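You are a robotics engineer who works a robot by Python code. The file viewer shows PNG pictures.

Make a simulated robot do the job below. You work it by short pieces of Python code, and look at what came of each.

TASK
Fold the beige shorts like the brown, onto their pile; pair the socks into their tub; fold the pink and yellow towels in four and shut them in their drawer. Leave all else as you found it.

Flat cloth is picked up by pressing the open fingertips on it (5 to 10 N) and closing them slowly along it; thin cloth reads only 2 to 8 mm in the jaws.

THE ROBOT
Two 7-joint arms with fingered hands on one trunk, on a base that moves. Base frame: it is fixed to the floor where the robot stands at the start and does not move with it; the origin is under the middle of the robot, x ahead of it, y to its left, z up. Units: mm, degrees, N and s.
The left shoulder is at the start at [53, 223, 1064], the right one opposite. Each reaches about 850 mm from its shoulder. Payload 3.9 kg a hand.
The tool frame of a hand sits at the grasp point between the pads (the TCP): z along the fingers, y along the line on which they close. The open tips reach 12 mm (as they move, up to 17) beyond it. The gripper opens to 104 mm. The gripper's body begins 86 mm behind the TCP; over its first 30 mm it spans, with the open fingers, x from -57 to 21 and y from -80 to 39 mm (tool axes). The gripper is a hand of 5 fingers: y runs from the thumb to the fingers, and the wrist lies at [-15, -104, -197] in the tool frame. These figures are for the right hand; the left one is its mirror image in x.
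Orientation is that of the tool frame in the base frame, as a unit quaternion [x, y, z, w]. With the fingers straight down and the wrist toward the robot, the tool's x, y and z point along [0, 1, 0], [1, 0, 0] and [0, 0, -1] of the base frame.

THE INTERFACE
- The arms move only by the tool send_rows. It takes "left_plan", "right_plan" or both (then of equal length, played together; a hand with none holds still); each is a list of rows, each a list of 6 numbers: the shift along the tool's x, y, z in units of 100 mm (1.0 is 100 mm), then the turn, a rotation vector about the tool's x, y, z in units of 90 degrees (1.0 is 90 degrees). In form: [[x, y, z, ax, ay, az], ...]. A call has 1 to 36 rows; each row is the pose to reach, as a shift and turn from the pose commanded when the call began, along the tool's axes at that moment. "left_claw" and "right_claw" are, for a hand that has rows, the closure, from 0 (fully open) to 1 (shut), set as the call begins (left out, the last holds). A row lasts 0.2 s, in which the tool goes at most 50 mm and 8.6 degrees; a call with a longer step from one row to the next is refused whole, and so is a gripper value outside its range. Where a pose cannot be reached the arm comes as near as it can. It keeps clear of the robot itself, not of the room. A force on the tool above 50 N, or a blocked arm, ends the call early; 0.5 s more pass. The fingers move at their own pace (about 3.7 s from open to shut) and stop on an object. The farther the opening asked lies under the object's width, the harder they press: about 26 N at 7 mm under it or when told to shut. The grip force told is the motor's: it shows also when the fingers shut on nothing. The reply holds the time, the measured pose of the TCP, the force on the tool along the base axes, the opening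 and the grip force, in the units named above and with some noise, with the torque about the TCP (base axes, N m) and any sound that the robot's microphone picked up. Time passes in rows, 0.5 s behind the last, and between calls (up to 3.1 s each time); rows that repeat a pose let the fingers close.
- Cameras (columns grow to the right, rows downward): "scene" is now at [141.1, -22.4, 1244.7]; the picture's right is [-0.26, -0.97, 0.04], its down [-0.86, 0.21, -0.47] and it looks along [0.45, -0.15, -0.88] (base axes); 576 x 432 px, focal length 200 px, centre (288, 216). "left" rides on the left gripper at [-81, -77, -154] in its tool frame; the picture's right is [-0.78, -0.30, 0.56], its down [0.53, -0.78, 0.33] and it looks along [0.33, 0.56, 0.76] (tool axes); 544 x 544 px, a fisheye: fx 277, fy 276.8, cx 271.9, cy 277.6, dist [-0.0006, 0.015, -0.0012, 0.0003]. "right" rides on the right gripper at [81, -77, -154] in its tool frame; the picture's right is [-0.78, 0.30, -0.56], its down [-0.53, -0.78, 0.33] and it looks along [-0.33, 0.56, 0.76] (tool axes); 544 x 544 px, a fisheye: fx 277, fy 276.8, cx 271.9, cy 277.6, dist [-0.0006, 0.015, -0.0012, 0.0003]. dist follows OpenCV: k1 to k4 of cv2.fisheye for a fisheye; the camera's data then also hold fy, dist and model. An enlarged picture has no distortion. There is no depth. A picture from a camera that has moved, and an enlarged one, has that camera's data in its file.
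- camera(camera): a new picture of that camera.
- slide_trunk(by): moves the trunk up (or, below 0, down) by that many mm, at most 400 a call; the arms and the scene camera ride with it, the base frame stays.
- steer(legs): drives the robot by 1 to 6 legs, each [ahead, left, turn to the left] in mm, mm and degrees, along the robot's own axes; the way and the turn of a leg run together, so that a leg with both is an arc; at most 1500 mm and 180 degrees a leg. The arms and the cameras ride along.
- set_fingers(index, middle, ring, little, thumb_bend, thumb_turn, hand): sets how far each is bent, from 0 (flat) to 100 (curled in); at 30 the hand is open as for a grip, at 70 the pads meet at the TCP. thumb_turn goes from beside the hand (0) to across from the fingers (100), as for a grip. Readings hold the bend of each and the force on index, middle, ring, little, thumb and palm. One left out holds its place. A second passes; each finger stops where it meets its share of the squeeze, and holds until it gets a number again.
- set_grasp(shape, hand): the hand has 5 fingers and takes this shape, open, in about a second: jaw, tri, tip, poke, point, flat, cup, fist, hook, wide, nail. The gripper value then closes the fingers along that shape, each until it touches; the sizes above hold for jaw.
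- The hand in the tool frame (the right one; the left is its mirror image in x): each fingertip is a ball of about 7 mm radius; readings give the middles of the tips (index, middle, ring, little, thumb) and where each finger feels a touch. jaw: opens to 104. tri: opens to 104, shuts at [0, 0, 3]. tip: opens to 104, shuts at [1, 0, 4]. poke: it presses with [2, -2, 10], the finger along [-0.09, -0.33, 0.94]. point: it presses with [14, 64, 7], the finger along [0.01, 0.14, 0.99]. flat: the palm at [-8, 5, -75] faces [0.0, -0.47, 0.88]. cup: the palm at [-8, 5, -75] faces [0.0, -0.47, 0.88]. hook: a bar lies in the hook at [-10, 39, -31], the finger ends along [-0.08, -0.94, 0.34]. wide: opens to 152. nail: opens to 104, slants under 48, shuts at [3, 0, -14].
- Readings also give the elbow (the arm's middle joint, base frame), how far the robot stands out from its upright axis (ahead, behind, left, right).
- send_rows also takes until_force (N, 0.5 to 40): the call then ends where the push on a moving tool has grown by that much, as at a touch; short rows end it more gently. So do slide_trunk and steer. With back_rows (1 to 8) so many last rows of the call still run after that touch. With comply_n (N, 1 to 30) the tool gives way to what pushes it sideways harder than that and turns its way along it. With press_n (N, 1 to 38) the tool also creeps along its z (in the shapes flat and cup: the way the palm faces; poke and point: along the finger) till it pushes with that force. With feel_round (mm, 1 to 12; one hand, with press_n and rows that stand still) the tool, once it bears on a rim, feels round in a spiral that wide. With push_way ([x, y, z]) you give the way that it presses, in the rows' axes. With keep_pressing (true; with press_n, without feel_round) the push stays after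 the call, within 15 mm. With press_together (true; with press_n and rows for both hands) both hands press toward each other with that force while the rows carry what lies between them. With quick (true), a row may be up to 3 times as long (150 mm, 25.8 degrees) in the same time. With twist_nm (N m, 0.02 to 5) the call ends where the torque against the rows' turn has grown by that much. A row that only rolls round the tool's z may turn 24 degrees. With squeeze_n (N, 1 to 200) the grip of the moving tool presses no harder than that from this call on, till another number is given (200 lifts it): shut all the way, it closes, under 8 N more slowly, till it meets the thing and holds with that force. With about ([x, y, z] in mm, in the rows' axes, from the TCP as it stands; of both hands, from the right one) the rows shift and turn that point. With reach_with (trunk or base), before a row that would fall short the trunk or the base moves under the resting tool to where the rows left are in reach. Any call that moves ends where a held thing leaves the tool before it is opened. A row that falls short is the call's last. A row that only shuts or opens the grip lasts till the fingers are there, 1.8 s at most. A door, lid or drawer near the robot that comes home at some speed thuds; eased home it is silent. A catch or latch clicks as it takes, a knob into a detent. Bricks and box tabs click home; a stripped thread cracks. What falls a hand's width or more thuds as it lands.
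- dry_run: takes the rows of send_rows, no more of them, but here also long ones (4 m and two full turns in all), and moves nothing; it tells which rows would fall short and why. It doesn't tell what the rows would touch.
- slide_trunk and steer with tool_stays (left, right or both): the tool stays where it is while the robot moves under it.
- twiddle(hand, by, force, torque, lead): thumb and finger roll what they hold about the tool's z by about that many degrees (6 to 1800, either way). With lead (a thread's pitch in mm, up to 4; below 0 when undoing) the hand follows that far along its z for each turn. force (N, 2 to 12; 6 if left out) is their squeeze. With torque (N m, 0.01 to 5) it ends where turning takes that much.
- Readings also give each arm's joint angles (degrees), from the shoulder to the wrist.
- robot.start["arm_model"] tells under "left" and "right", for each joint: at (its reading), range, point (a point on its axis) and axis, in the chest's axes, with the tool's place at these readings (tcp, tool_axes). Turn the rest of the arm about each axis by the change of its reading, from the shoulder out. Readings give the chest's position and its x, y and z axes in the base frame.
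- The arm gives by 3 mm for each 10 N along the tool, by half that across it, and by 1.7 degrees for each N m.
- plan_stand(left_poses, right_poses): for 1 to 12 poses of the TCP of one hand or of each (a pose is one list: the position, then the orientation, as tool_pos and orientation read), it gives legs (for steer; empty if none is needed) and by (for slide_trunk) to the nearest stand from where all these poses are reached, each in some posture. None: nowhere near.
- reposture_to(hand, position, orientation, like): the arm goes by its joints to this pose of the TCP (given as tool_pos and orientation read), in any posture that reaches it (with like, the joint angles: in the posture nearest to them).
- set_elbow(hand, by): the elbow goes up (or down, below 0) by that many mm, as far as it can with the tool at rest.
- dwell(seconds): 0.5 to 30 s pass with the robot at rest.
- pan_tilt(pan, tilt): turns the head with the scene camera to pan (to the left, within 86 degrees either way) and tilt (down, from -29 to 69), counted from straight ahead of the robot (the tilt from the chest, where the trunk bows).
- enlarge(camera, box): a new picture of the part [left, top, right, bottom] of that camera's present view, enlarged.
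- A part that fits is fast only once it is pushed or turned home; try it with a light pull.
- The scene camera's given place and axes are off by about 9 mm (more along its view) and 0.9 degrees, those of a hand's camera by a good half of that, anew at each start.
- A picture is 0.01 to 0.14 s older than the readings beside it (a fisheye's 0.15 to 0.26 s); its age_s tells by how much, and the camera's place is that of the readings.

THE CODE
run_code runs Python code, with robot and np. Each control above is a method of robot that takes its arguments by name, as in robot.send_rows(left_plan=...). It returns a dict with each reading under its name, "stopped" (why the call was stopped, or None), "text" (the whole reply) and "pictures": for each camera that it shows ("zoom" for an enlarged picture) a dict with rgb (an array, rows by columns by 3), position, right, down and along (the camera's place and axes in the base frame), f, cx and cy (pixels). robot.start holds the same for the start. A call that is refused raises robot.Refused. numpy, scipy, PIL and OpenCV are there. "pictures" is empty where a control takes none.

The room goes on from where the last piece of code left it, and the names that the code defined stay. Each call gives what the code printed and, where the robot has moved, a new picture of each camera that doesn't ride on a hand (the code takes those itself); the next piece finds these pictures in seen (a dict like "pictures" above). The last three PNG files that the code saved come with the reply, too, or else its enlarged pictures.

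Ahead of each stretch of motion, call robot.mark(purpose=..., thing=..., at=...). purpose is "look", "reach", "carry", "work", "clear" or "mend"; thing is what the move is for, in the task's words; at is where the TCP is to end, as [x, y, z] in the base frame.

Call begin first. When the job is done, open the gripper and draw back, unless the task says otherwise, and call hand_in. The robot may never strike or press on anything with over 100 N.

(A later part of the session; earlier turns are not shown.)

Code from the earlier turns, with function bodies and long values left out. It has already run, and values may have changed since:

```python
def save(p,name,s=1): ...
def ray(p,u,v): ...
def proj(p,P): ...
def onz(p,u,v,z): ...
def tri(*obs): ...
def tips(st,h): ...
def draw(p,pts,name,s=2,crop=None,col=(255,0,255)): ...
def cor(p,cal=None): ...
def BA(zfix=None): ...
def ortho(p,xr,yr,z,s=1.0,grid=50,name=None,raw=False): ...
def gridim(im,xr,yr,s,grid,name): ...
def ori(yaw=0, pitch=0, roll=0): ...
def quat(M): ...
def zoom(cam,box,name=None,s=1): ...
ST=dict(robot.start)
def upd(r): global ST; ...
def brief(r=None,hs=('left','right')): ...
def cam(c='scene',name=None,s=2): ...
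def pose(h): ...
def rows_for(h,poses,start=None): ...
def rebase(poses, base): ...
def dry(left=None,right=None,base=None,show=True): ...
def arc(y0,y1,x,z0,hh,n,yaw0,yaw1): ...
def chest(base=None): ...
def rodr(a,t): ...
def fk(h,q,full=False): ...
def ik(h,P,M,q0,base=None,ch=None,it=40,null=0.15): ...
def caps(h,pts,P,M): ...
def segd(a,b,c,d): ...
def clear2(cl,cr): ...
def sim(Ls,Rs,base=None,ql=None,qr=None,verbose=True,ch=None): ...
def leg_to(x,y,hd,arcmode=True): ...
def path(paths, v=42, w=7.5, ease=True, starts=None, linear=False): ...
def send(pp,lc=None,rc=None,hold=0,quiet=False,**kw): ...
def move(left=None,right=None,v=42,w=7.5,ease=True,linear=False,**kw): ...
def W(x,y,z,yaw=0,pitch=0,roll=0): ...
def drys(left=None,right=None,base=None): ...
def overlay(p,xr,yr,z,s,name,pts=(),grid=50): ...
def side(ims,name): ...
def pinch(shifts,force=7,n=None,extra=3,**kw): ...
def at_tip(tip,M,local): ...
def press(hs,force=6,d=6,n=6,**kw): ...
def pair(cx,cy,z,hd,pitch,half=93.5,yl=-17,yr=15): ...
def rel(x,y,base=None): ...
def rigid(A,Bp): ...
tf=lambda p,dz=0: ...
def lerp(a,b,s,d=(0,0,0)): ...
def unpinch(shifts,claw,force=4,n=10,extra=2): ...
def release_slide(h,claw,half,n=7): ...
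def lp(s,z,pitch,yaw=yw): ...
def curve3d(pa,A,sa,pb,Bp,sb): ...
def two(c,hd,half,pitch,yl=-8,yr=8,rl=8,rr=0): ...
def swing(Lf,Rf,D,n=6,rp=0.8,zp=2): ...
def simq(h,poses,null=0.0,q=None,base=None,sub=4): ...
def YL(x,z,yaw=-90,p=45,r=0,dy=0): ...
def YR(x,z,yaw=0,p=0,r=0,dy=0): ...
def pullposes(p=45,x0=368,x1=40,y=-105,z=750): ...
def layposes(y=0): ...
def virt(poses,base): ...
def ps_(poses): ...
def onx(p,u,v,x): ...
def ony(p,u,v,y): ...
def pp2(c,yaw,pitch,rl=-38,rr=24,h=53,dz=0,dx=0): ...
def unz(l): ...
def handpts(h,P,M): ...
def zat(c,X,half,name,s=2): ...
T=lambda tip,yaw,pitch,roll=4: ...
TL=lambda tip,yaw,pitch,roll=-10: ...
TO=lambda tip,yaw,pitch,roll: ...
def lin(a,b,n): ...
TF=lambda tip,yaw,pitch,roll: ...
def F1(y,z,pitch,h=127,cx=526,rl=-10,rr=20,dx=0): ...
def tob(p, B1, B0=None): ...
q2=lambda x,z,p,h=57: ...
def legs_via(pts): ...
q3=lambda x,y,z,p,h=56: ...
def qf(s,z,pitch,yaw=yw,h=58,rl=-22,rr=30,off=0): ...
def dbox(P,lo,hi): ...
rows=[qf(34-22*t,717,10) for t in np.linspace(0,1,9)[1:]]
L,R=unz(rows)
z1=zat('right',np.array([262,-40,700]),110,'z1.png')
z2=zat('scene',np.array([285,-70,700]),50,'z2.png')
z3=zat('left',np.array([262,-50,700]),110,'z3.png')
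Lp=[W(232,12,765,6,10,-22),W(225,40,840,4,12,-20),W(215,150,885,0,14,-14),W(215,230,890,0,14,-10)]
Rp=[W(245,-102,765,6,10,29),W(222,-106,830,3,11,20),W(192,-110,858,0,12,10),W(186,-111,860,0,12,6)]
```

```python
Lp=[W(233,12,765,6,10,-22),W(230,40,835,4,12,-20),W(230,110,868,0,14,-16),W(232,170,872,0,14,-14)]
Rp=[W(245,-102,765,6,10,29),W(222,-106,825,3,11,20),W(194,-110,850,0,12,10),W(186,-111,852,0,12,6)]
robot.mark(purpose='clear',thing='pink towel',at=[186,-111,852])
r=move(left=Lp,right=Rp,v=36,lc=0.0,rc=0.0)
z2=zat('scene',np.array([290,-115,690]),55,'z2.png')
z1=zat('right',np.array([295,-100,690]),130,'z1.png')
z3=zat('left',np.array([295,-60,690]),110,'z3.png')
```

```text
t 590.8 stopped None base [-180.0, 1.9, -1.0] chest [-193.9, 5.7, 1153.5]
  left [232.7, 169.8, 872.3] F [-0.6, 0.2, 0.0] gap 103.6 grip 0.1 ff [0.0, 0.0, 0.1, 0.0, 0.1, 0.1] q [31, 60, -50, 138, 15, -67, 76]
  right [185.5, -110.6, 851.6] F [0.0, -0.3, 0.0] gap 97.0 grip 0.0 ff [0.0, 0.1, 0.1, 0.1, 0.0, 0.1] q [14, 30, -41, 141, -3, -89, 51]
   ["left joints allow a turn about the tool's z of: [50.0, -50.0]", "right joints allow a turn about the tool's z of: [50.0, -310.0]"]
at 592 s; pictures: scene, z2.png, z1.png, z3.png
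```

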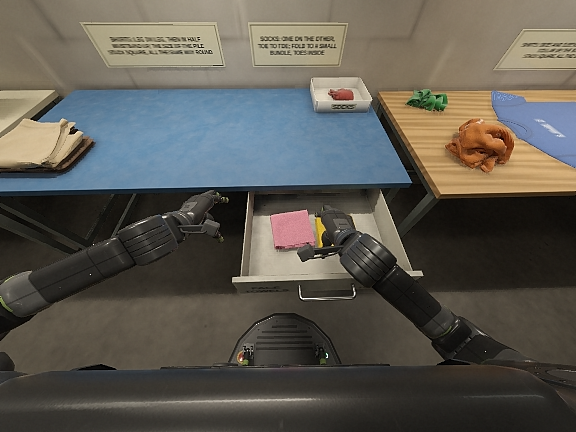

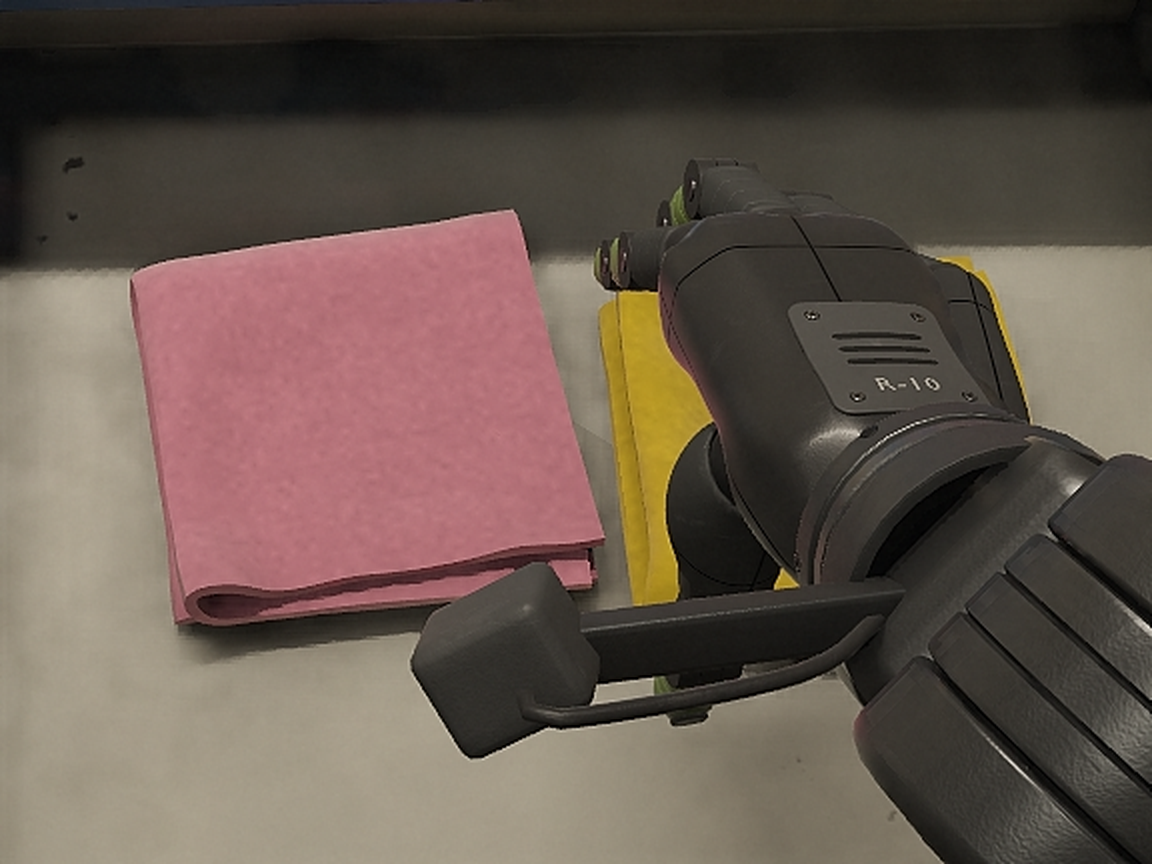

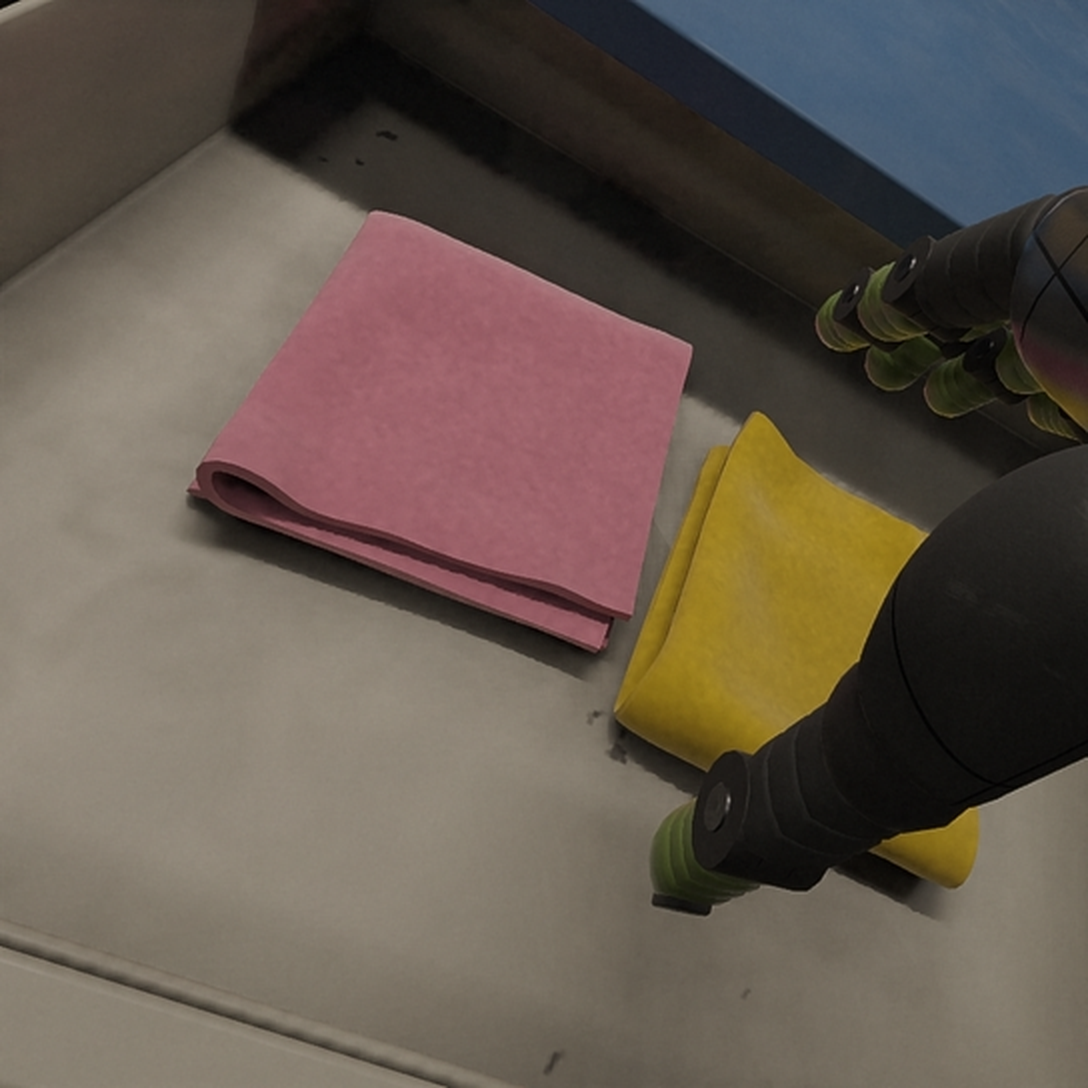

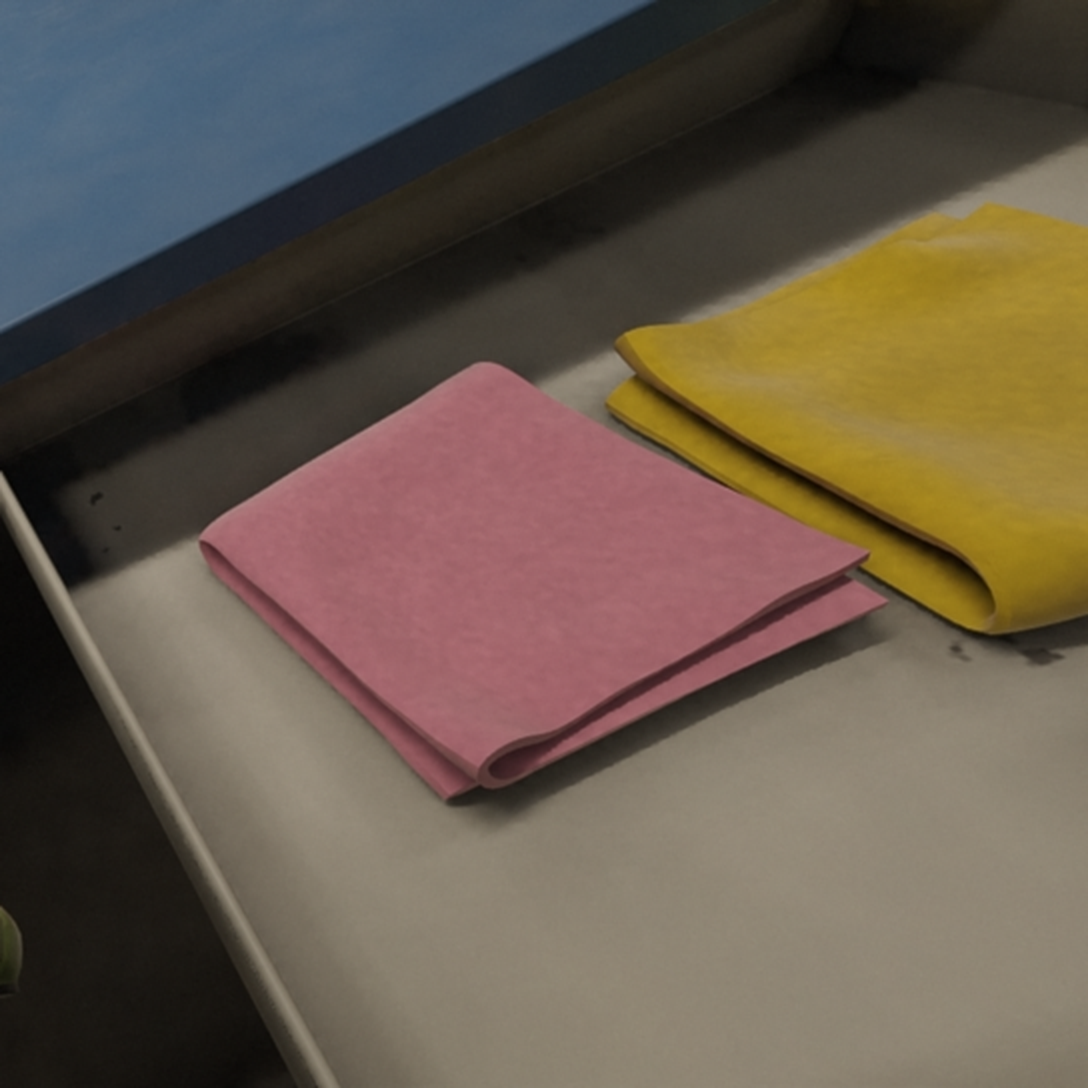

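```python
print(ST['stands out'],ST['robot x, y, heading'])
robot.mark(purpose='reach',thing='drawer',at=[-14,-108,852])
r=robot.steer(legs=[[-200,0,0]]); upd(r); print(r['stopped'],r['robot x, y, heading'],r['right_tool_pos'],r['left_tool_pos']); print(r['text'][-300:])
z2=zat('scene',np.array([150,-125,720]),85,'z2.png')
z1=zat('right',np.array([60,-125,740]),140,'z1.png')
z3=zat('left',np.array([60,-125,740]),110,'z3.png')
```

```text
[480.0, 380.0, 570.0, 450.0] [-180.0, 1.9, -1.0]
None [-379.2, 9.9, -1.6] [-13.2, -107.8, 851.5] [34.6, 172.5, 872.8]
0, 869.0]
trunk travel left (down, up): [-268.0, 123.0]
robot x, y, heading: [-379.2, 9.9, -1.6]
stands out: [480.0, 390.0, 570.0, 450.0]
chest position: [-392.5, 10.0, 1153.5]
chest axes: [[0.9982, -0.0237, -0.0548], [0.0237, 0.9997, -0.0006], [0.0548, -0.0007, 0.9985]]
head pan, tilt: [-0.1, 51.9]
at 595 s; pictures: scene, z2.png, z1.png, z3.png
```

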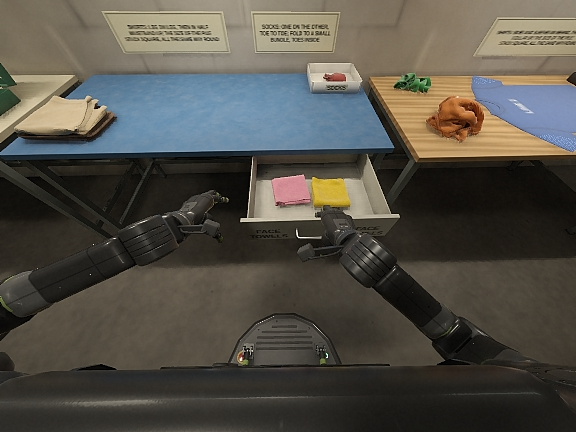

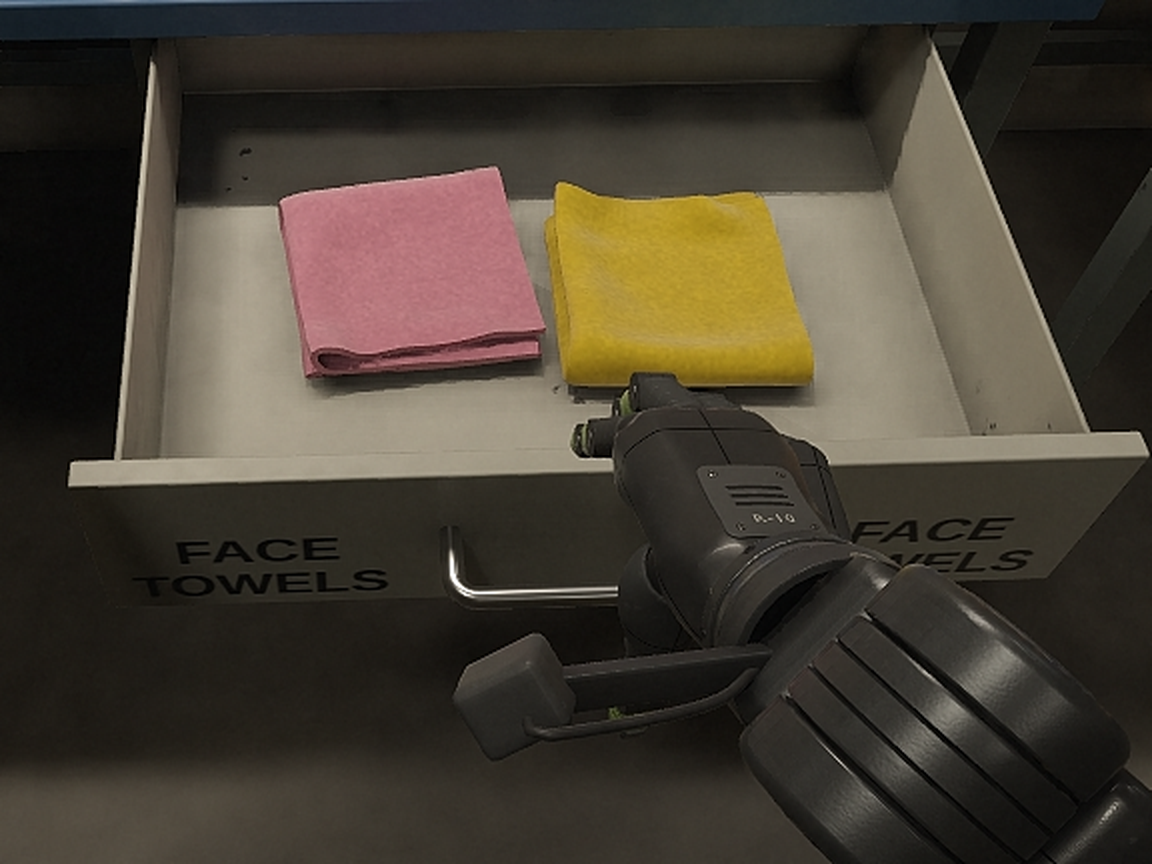

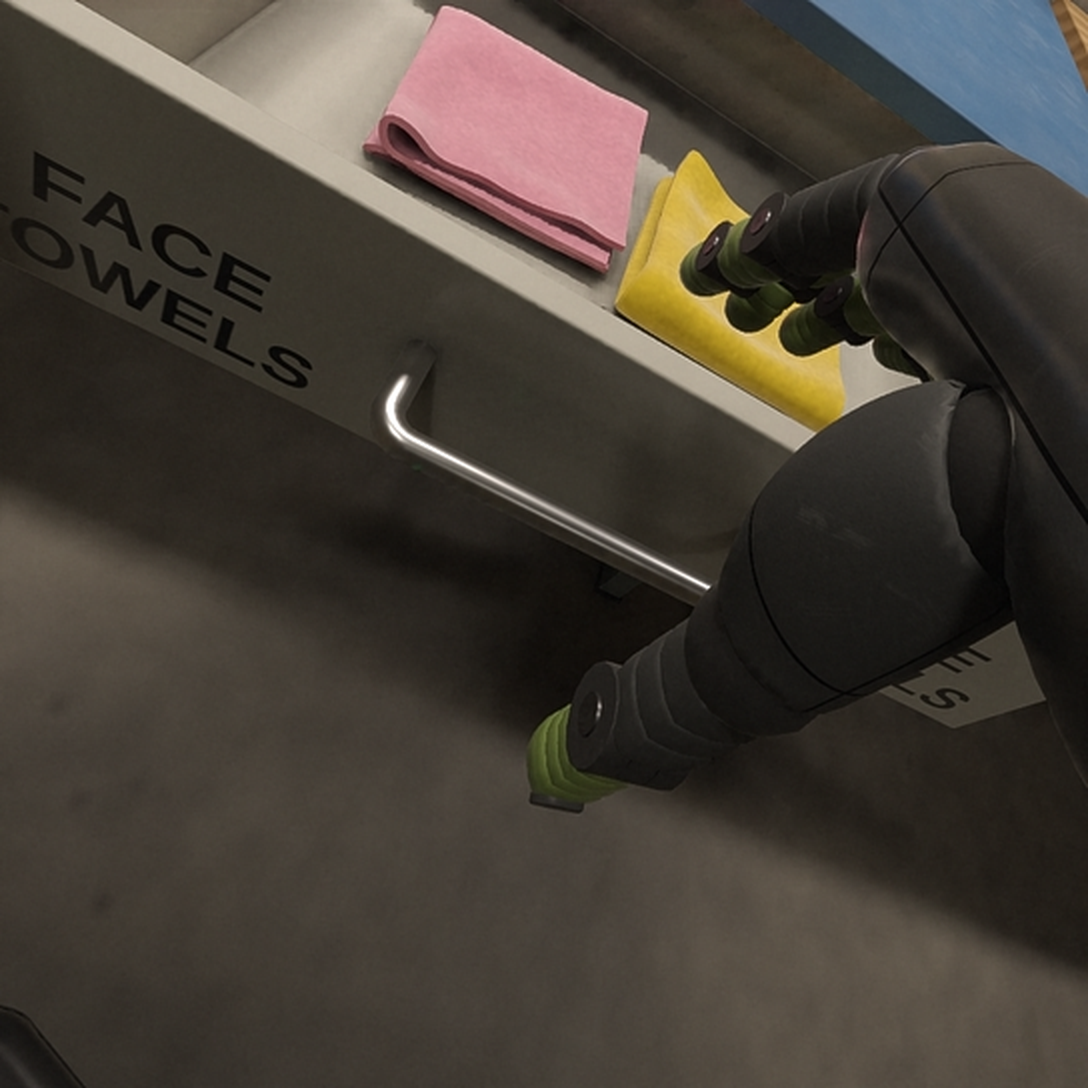

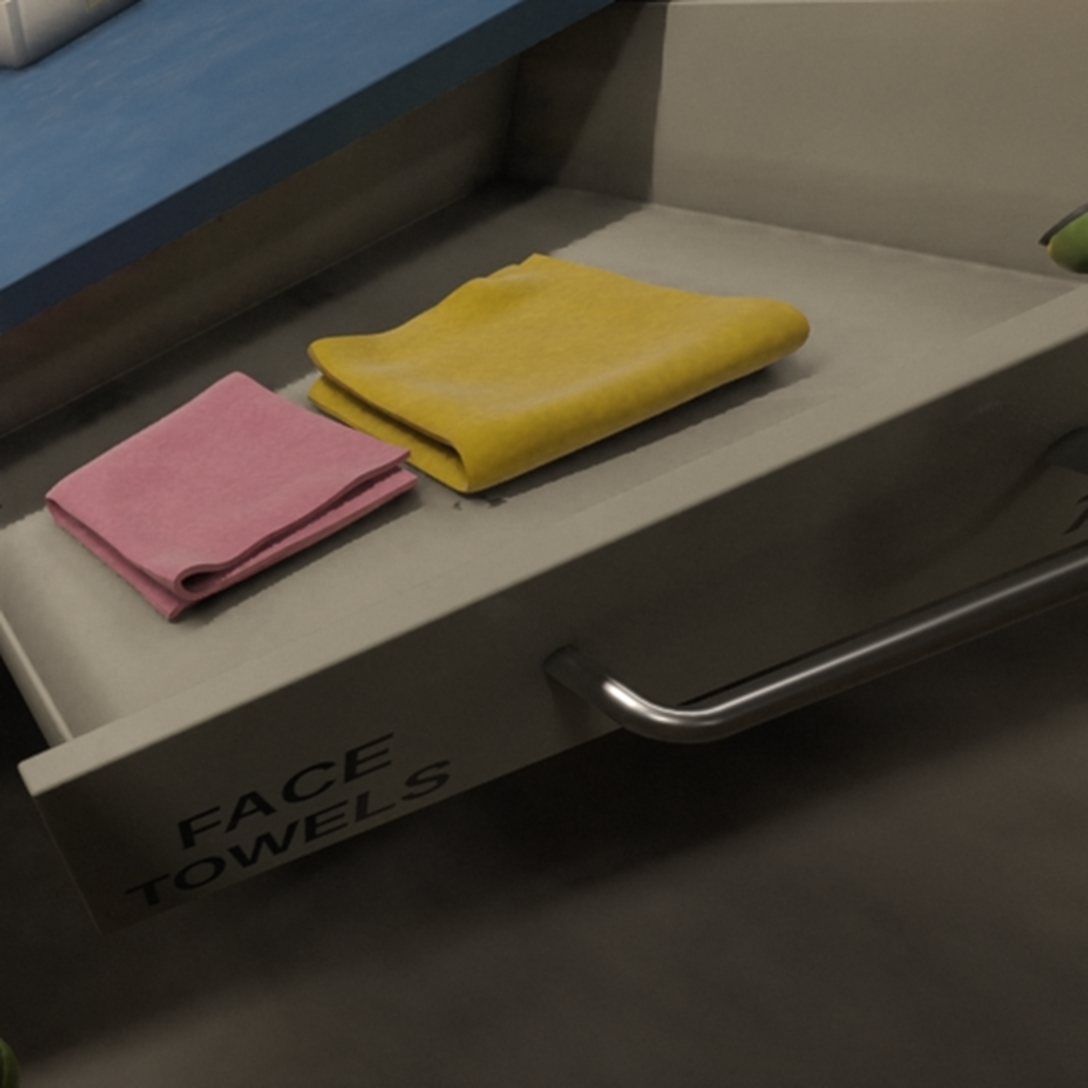

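```python
print('bend',tri((cor(z2),459/2,590/2),(cor(z1),396/2,426/2),(cor(z3),668/2,722/2)))
print('post',tri((cor(z2),450/2,522/2),(cor(z1),422/2,352/2),(cor(z3),562/2,664/2)))
for (u_,v_) in ((500,598),(600,596)): print(onz(cor(z2),u_/2,v_/2,733))
for (u_,v_) in ((500,492),(700,592)): print(onz(cor(z1),u_/2,v_/2,733))
print(ST['right_fingertips'])
Rq=[W(-32,-110,822,0,12,4),W(-50,-110,775,0,12,2),W(-52,-110,730,0,12,0),W(-42,-110,708,0,12,0),W(-10,-110,706,0,12,0),W(120,-110,706,0,12,0),W(290,-110,706,0,12,0),W(320,-110,706,0,12,0)]
drys(None,Rq)
print(simq('right',Rq))
M=Rq[-1][1]
for loc in ([6,66,3],[6,74,-30],[6,60,-80],[-11,66,4]): print(loc,np.round(M@np.array(loc,float)))
```

```text
bend (array([ 44.9, -52.9, 730.5]), [1.7, 1.7, 0.6])
post (array([ 81.6, -49.3, 729.8]), [4.6, 2.3, 2.4])
[ 39.08584906 -71.8073467  733.        ]
[  38.59614452 -123.07428491  733.        ]
[ 36.88297677 -97.5941759  733.        ]
[  37.06417524 -186.60022377  733.        ]
[[6.0, 58.6, 3.3], [-11.4, 58.8, 4.3], [-28.2, 59.9, 0.8], [-43.3, 57.0, -19.2], [0.1, -60.1, 2.3]]
every row is in reach
r 0 [8, 31, -44, 140, -9, -86, 53] [-322, -373, 868]
r 0 [2, 33, -47, 135, -18, -79, 56] [-353, -377, 868]
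r 0 [0, 32, -50, 128, -23, -73, 59] [-366, -373, 866]
r 0 [1, 31, -50, 123, -24, -69, 61] [-363, -370, 864]
r 0 [5, 30, -49, 119, -20, -68, 59] [-340, -363, 861]
r 0 [22, 23, -46, 98, -7, -61, 52] [-247, -329, 867]
r 0 [47, 8, -46, 53, 4, -42, 43] [-124, -252, 927]
r 0 [53, 4, -46, 38, 7, -36, 40] [-99, -225, 952]
None
[6, 66, 3] [65.  6. 11.]
[6, 74, -30] [66.  6. 45.]
[6, 60, -80] [42.  6. 91.]
[-11, 66, 4] [ 65. -11.  10.]
at 597 s; pictures: scene
```

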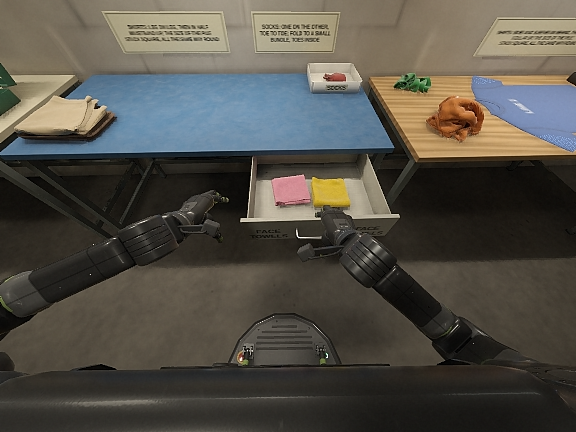

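```python
pp=path({'right':[W(-32,-110,822,0,12,4),W(-50,-110,775,0,12,2),W(-52,-110,732,0,12,0),W(-46,-110,711,0,12,0)]},v=32)
rows=list(pp['right'])
steps=[8,8,10,15,21,27,30,30,30,30,30,30,24,18,12,7]
x=-46
for s in steps:
    x+=s; rows.append(W(x,-110,706,0,12,0))
print(len(rows),x)
robot.mark(purpose='work',thing='drawer',at=[x,-110,706])
r=send({'right':rows})
z1=zat('right',np.array([370,-125,740]),140,'z1.png')
z3=zat('left',np.array([390,-100,740]),110,'z3.png')
```

```text
23 284
t 601.9 stopped None base [-379.2, 9.9, -1.6] chest [-390.2, 10.5, 1153.6]
  right [285.4, -110.6, 705.3] F [-3.0, -0.1, -1.6] gap 97.3 grip 0.1 ff [0.1, 3.0, 0.0, 0.1, 0.0, 0.1] q [46, 9, -45, 56, 3, -44, 43]
   ['right_touch: [-, [-11.6, 73.7, -12.1], -, -, -]', "right joints allow a turn about the tool's z of: [60.0, -30.0]"]
at 602 s; pictures: scene, z1.png, z3.png
```

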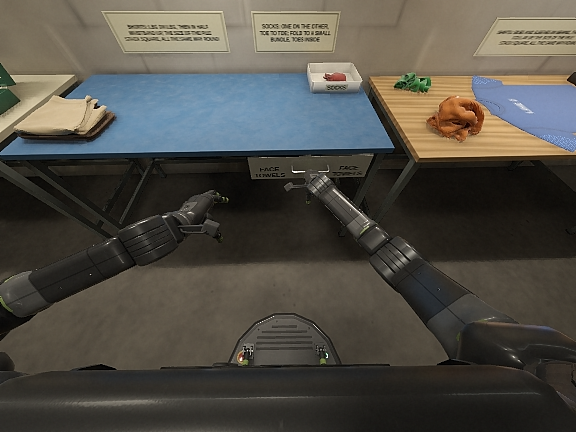

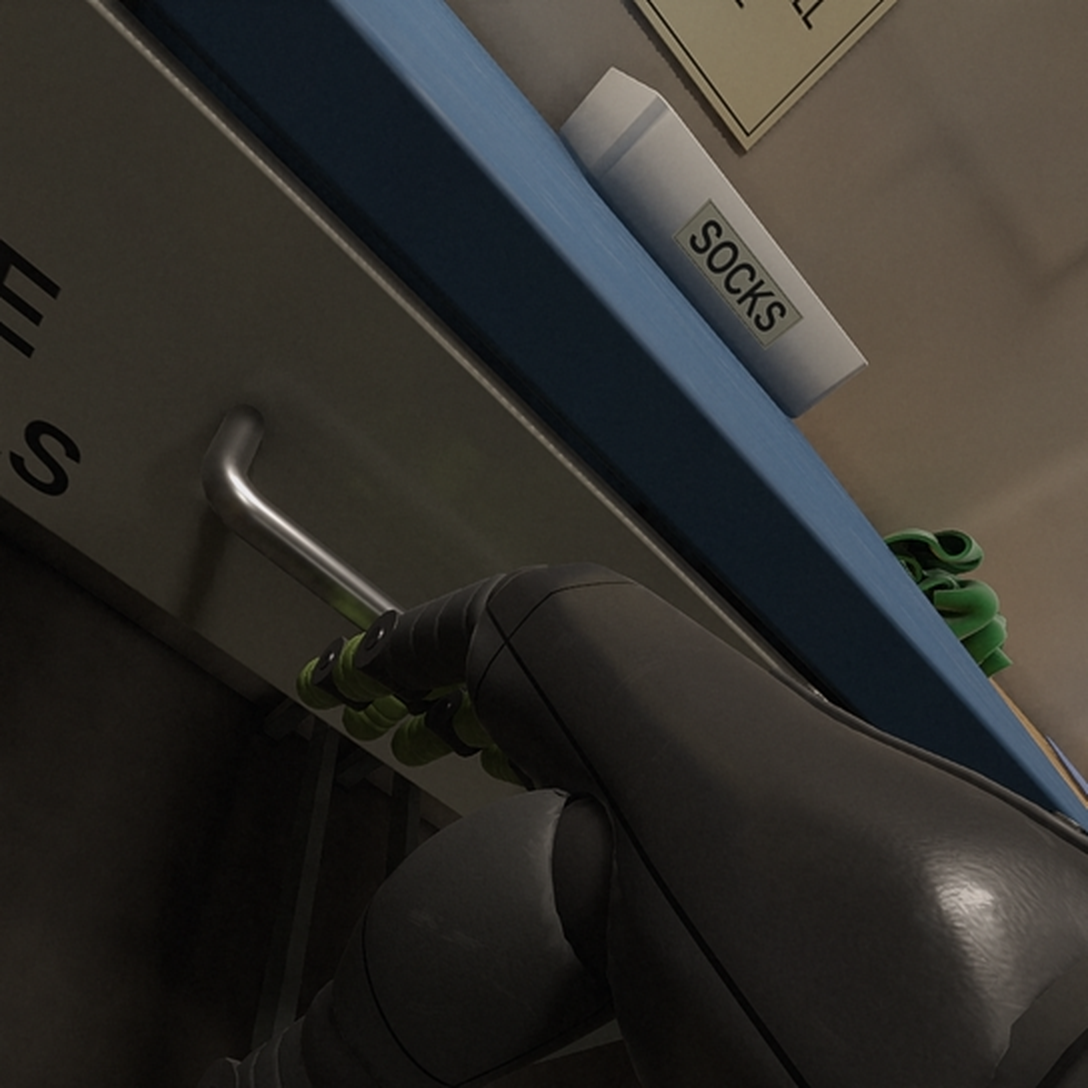

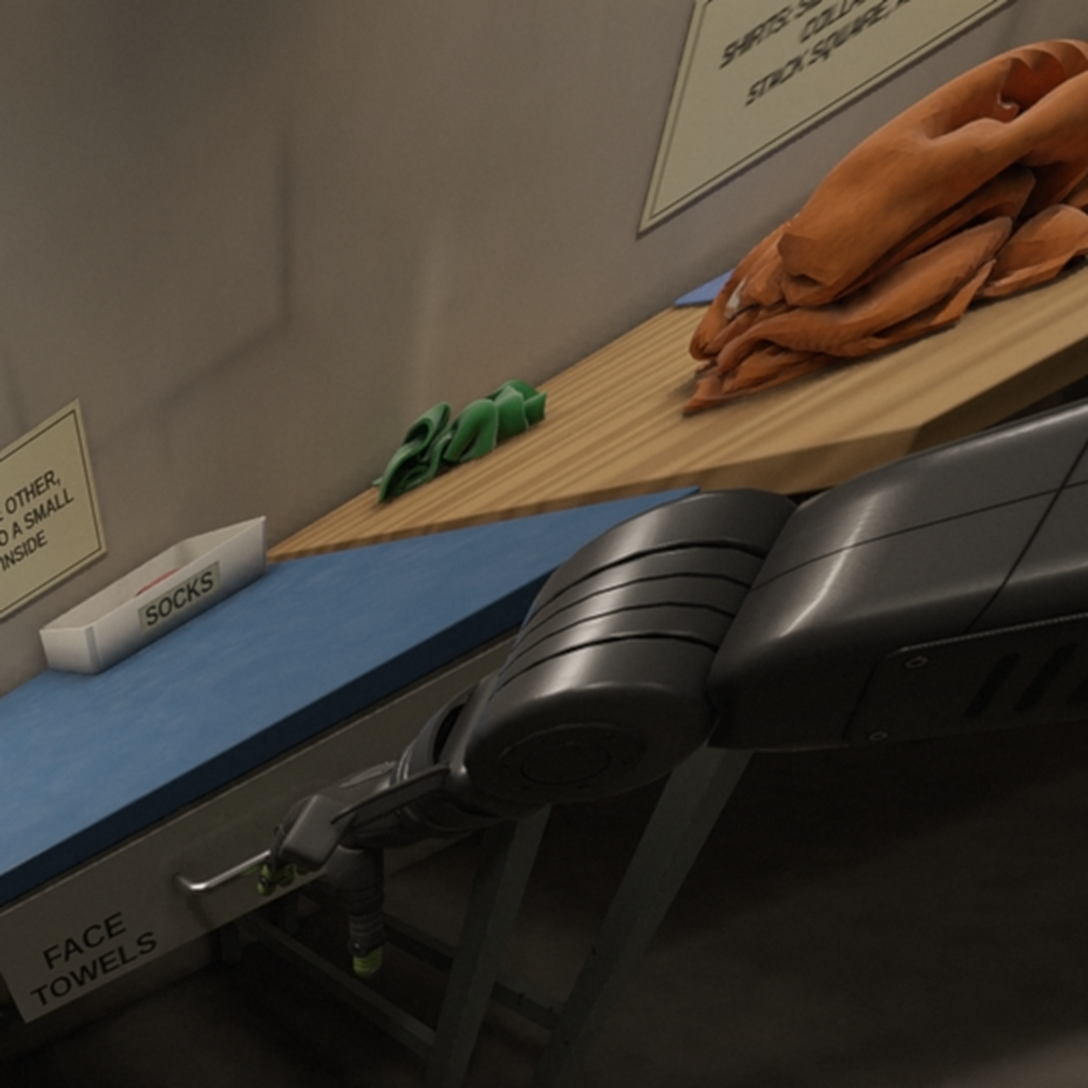

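```python
xs=[289,294,298,301,304,306,308,310,312,314,316,318,320]
rows=[W(x,-110,706,0,12,0) for x in xs]
robot.mark(purpose='work',thing='drawer',at=[308,-110,706])
r=send({'right':rows},until_force=7)
print(r['text'][:400])
z1=zat('right',np.array([390,-100,740]),140,'z1.png')
z3=zat('left',np.array([400,-20,740]),60,'z3.png')
z2=zat('scene',np.array([400,-125,740]),70,'z2.png')
```

```text
t 605.2 stopped stopped in row 11 (right hand): the force on the tool changed by as much as was asked; the commanded pose now lies on the row's line, as far along as the tool got base [-379.2, 9.9, -1.6] chest [-391.1, 10.5, 1153.5]
  right [308.5, -109.4, 704.0] F [-7.7, 0.1, -0.8] gap 97.1 grip 0.0 ff [0.0, 7.9, 0.1, 0.0, 0.1, 0.0] q [50, 6, -45, 45, 4, -39, 40]
   ['right_touch: [-, [-11.6, 71.0, -13.1], -, -, -]', "right joints allow a turn about the tool's z of: [40.0, -30.0]", 'heard: click', "stopped in row 11 (right hand): the force on the tool changed by as much as was asked; the commanded pose now lies on the row's line, as far along as the tool got"]
   off right [-11.5   0.6  -2. ]
time: 605.2
left_tool_pos: [35.9, 173.0, 872.0]
left_orientation: [0.707, 0.687, -0.002, 0.17]
left_wrist_force: [-0.6, 0.4, 0.1]
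left_moment: [-0.02, -0.07, -0.04]
left_finger_gap: 103.6
left_grip_force: 0.1
left_shape: jaw
left_bend: [30.0, 30.0, 30.0, 33.0, 33.0, 97.0]
left_finger forces: [0.0, 0.1, 0.0, 0.1, 0.0, 0.0]
left_fingertips: [[-6.1, 58.9, 2.5], [11.2, 58.5, 4.2], [27.6, 58.7, 1.2], [
at 606 s; pictures: scene, z1.png, z3.png, z2.png
```

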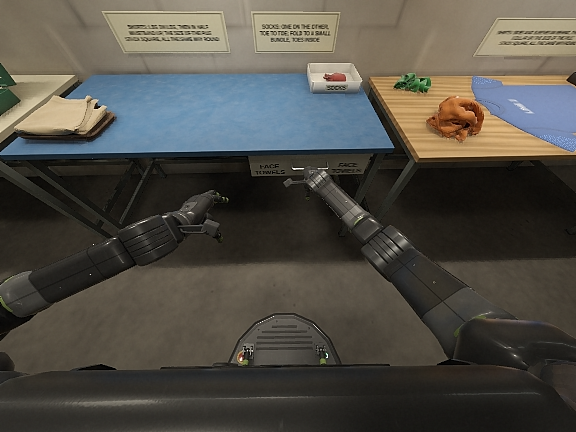

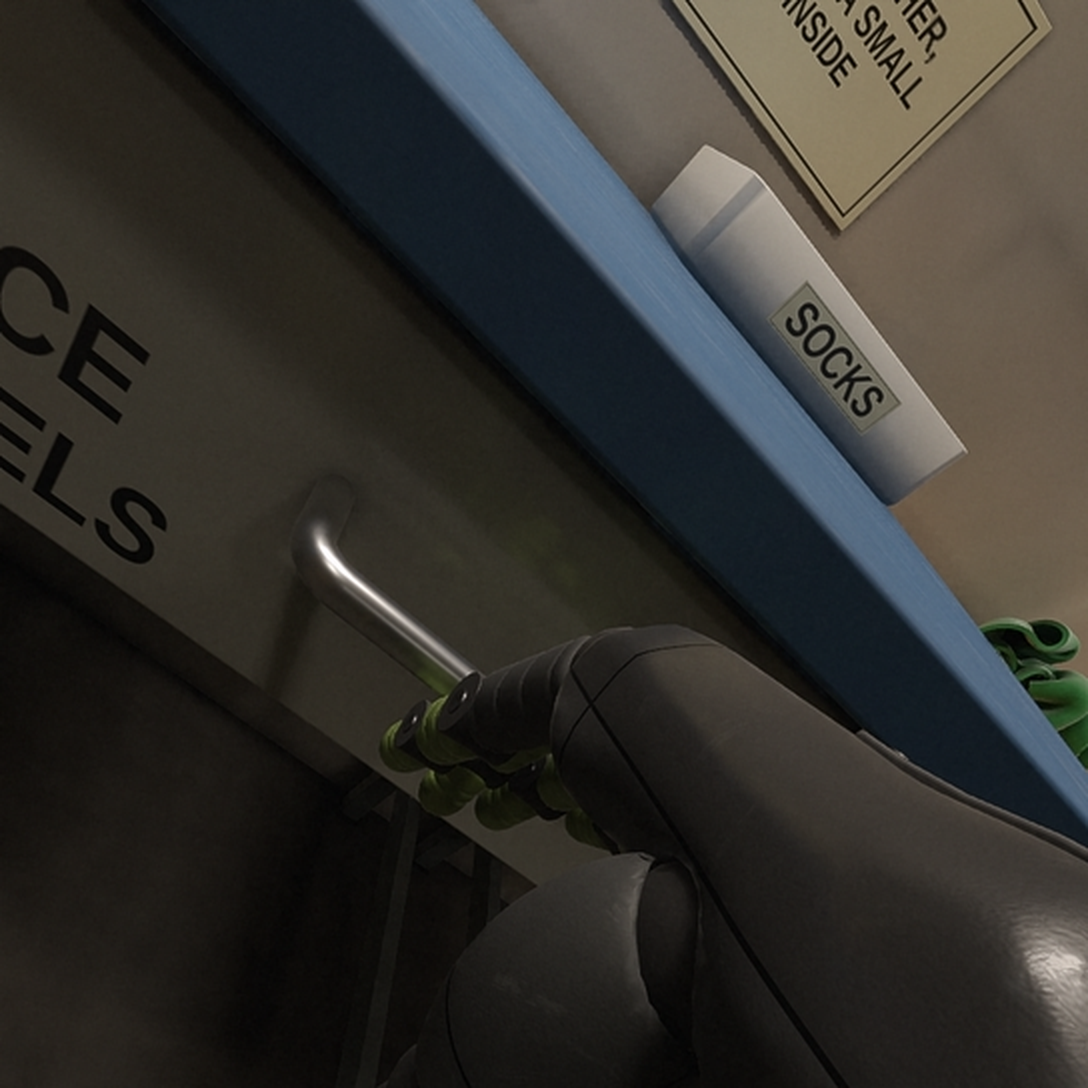

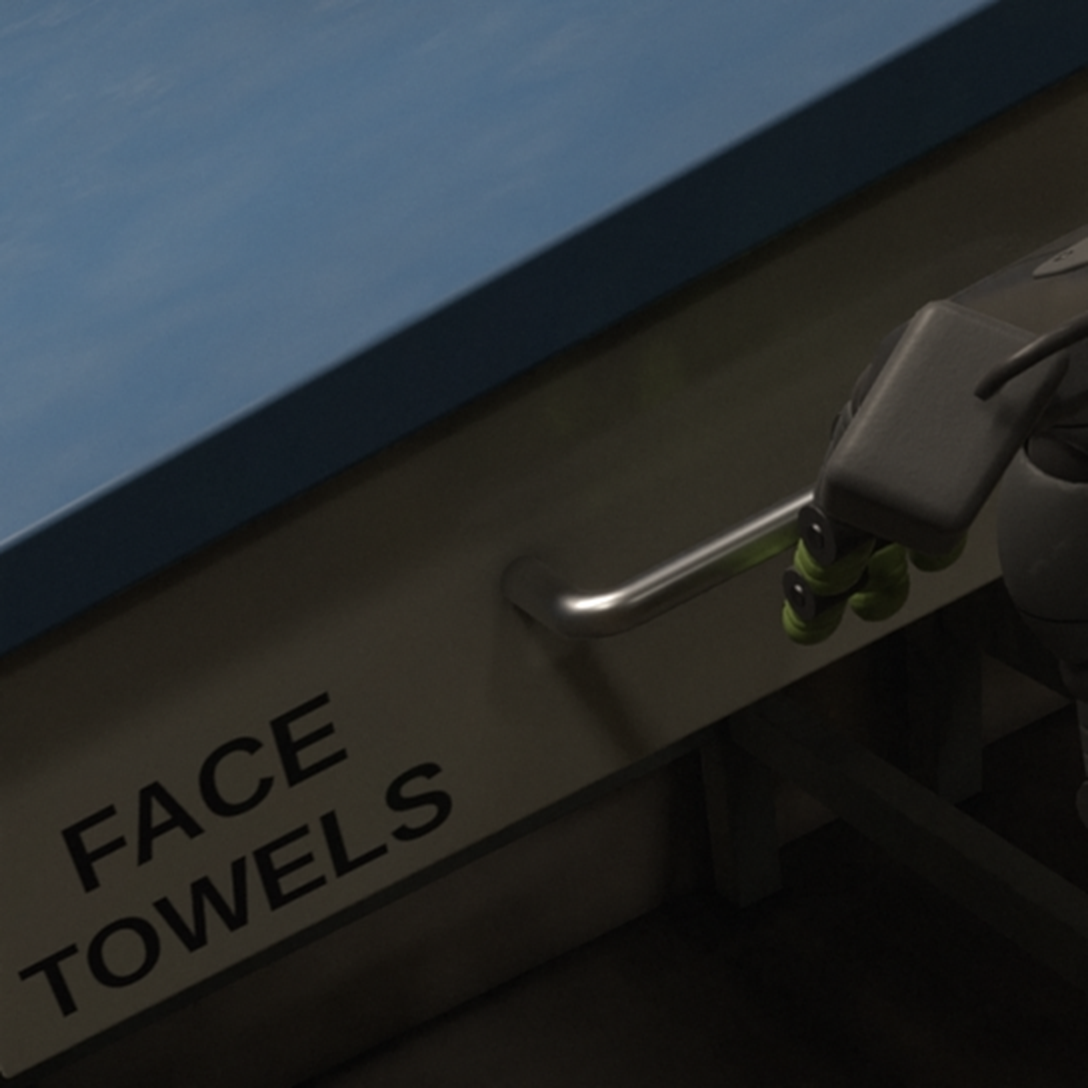

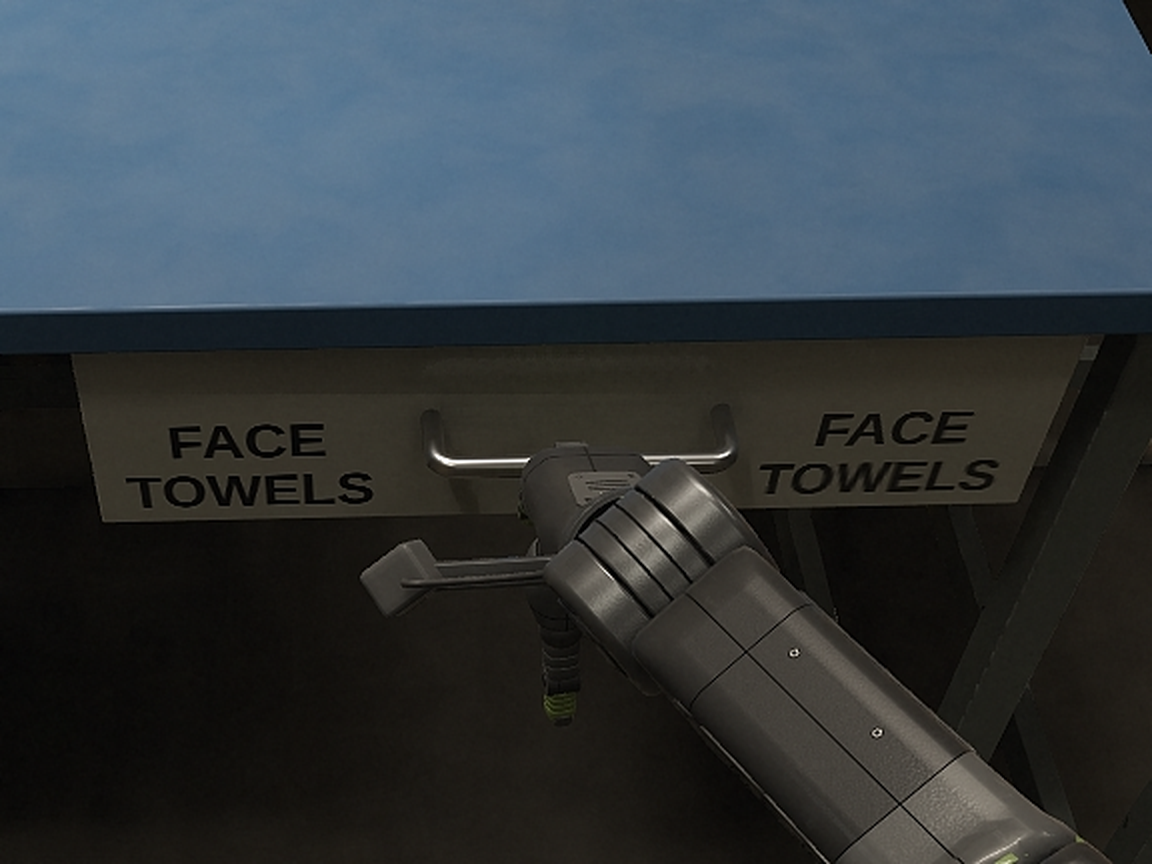

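```python
robot.mark(purpose='clear',thing='drawer',at=[60,-155,850])
r=move(right=[W(255,-112,712,0,12,2),W(150,-130,775,0,13,8),W(60,-155,850,0,14,14)],v=42)
z1=zat('scene',np.array([615,920,870]),42,'z1.png')
p=robot.camera(camera='scene')['pictures']['scene']
z2=zoom('scene',[296,52,372,109],'z2.png',2)
z3=zat('scene',np.array([400,-125,740]),70,'z3.png')
print('bar',onz(cor(z3),580/2,462/2,733))
```

```text
t 608.6 stopped None base [-379.2, 9.9, -1.6] chest [-391.3, 9.6, 1153.2]
  right [61.0, -155.8, 851.8] F [-0.2, -0.3, -0.1] gap 97.6 grip 0.2 ff [0.1, 0.0, 0.0, 0.0, 0.0, 0.0] q [17, 42, -31, 129, 17, -67, 53]
   ["right joints allow a turn about the tool's z of: [60.0, -240.0]"]
bar [ 384.00086186 -126.16735092  733.        ]
at 610 s; pictures: scene, z1.png, z2.png, z3.png
```

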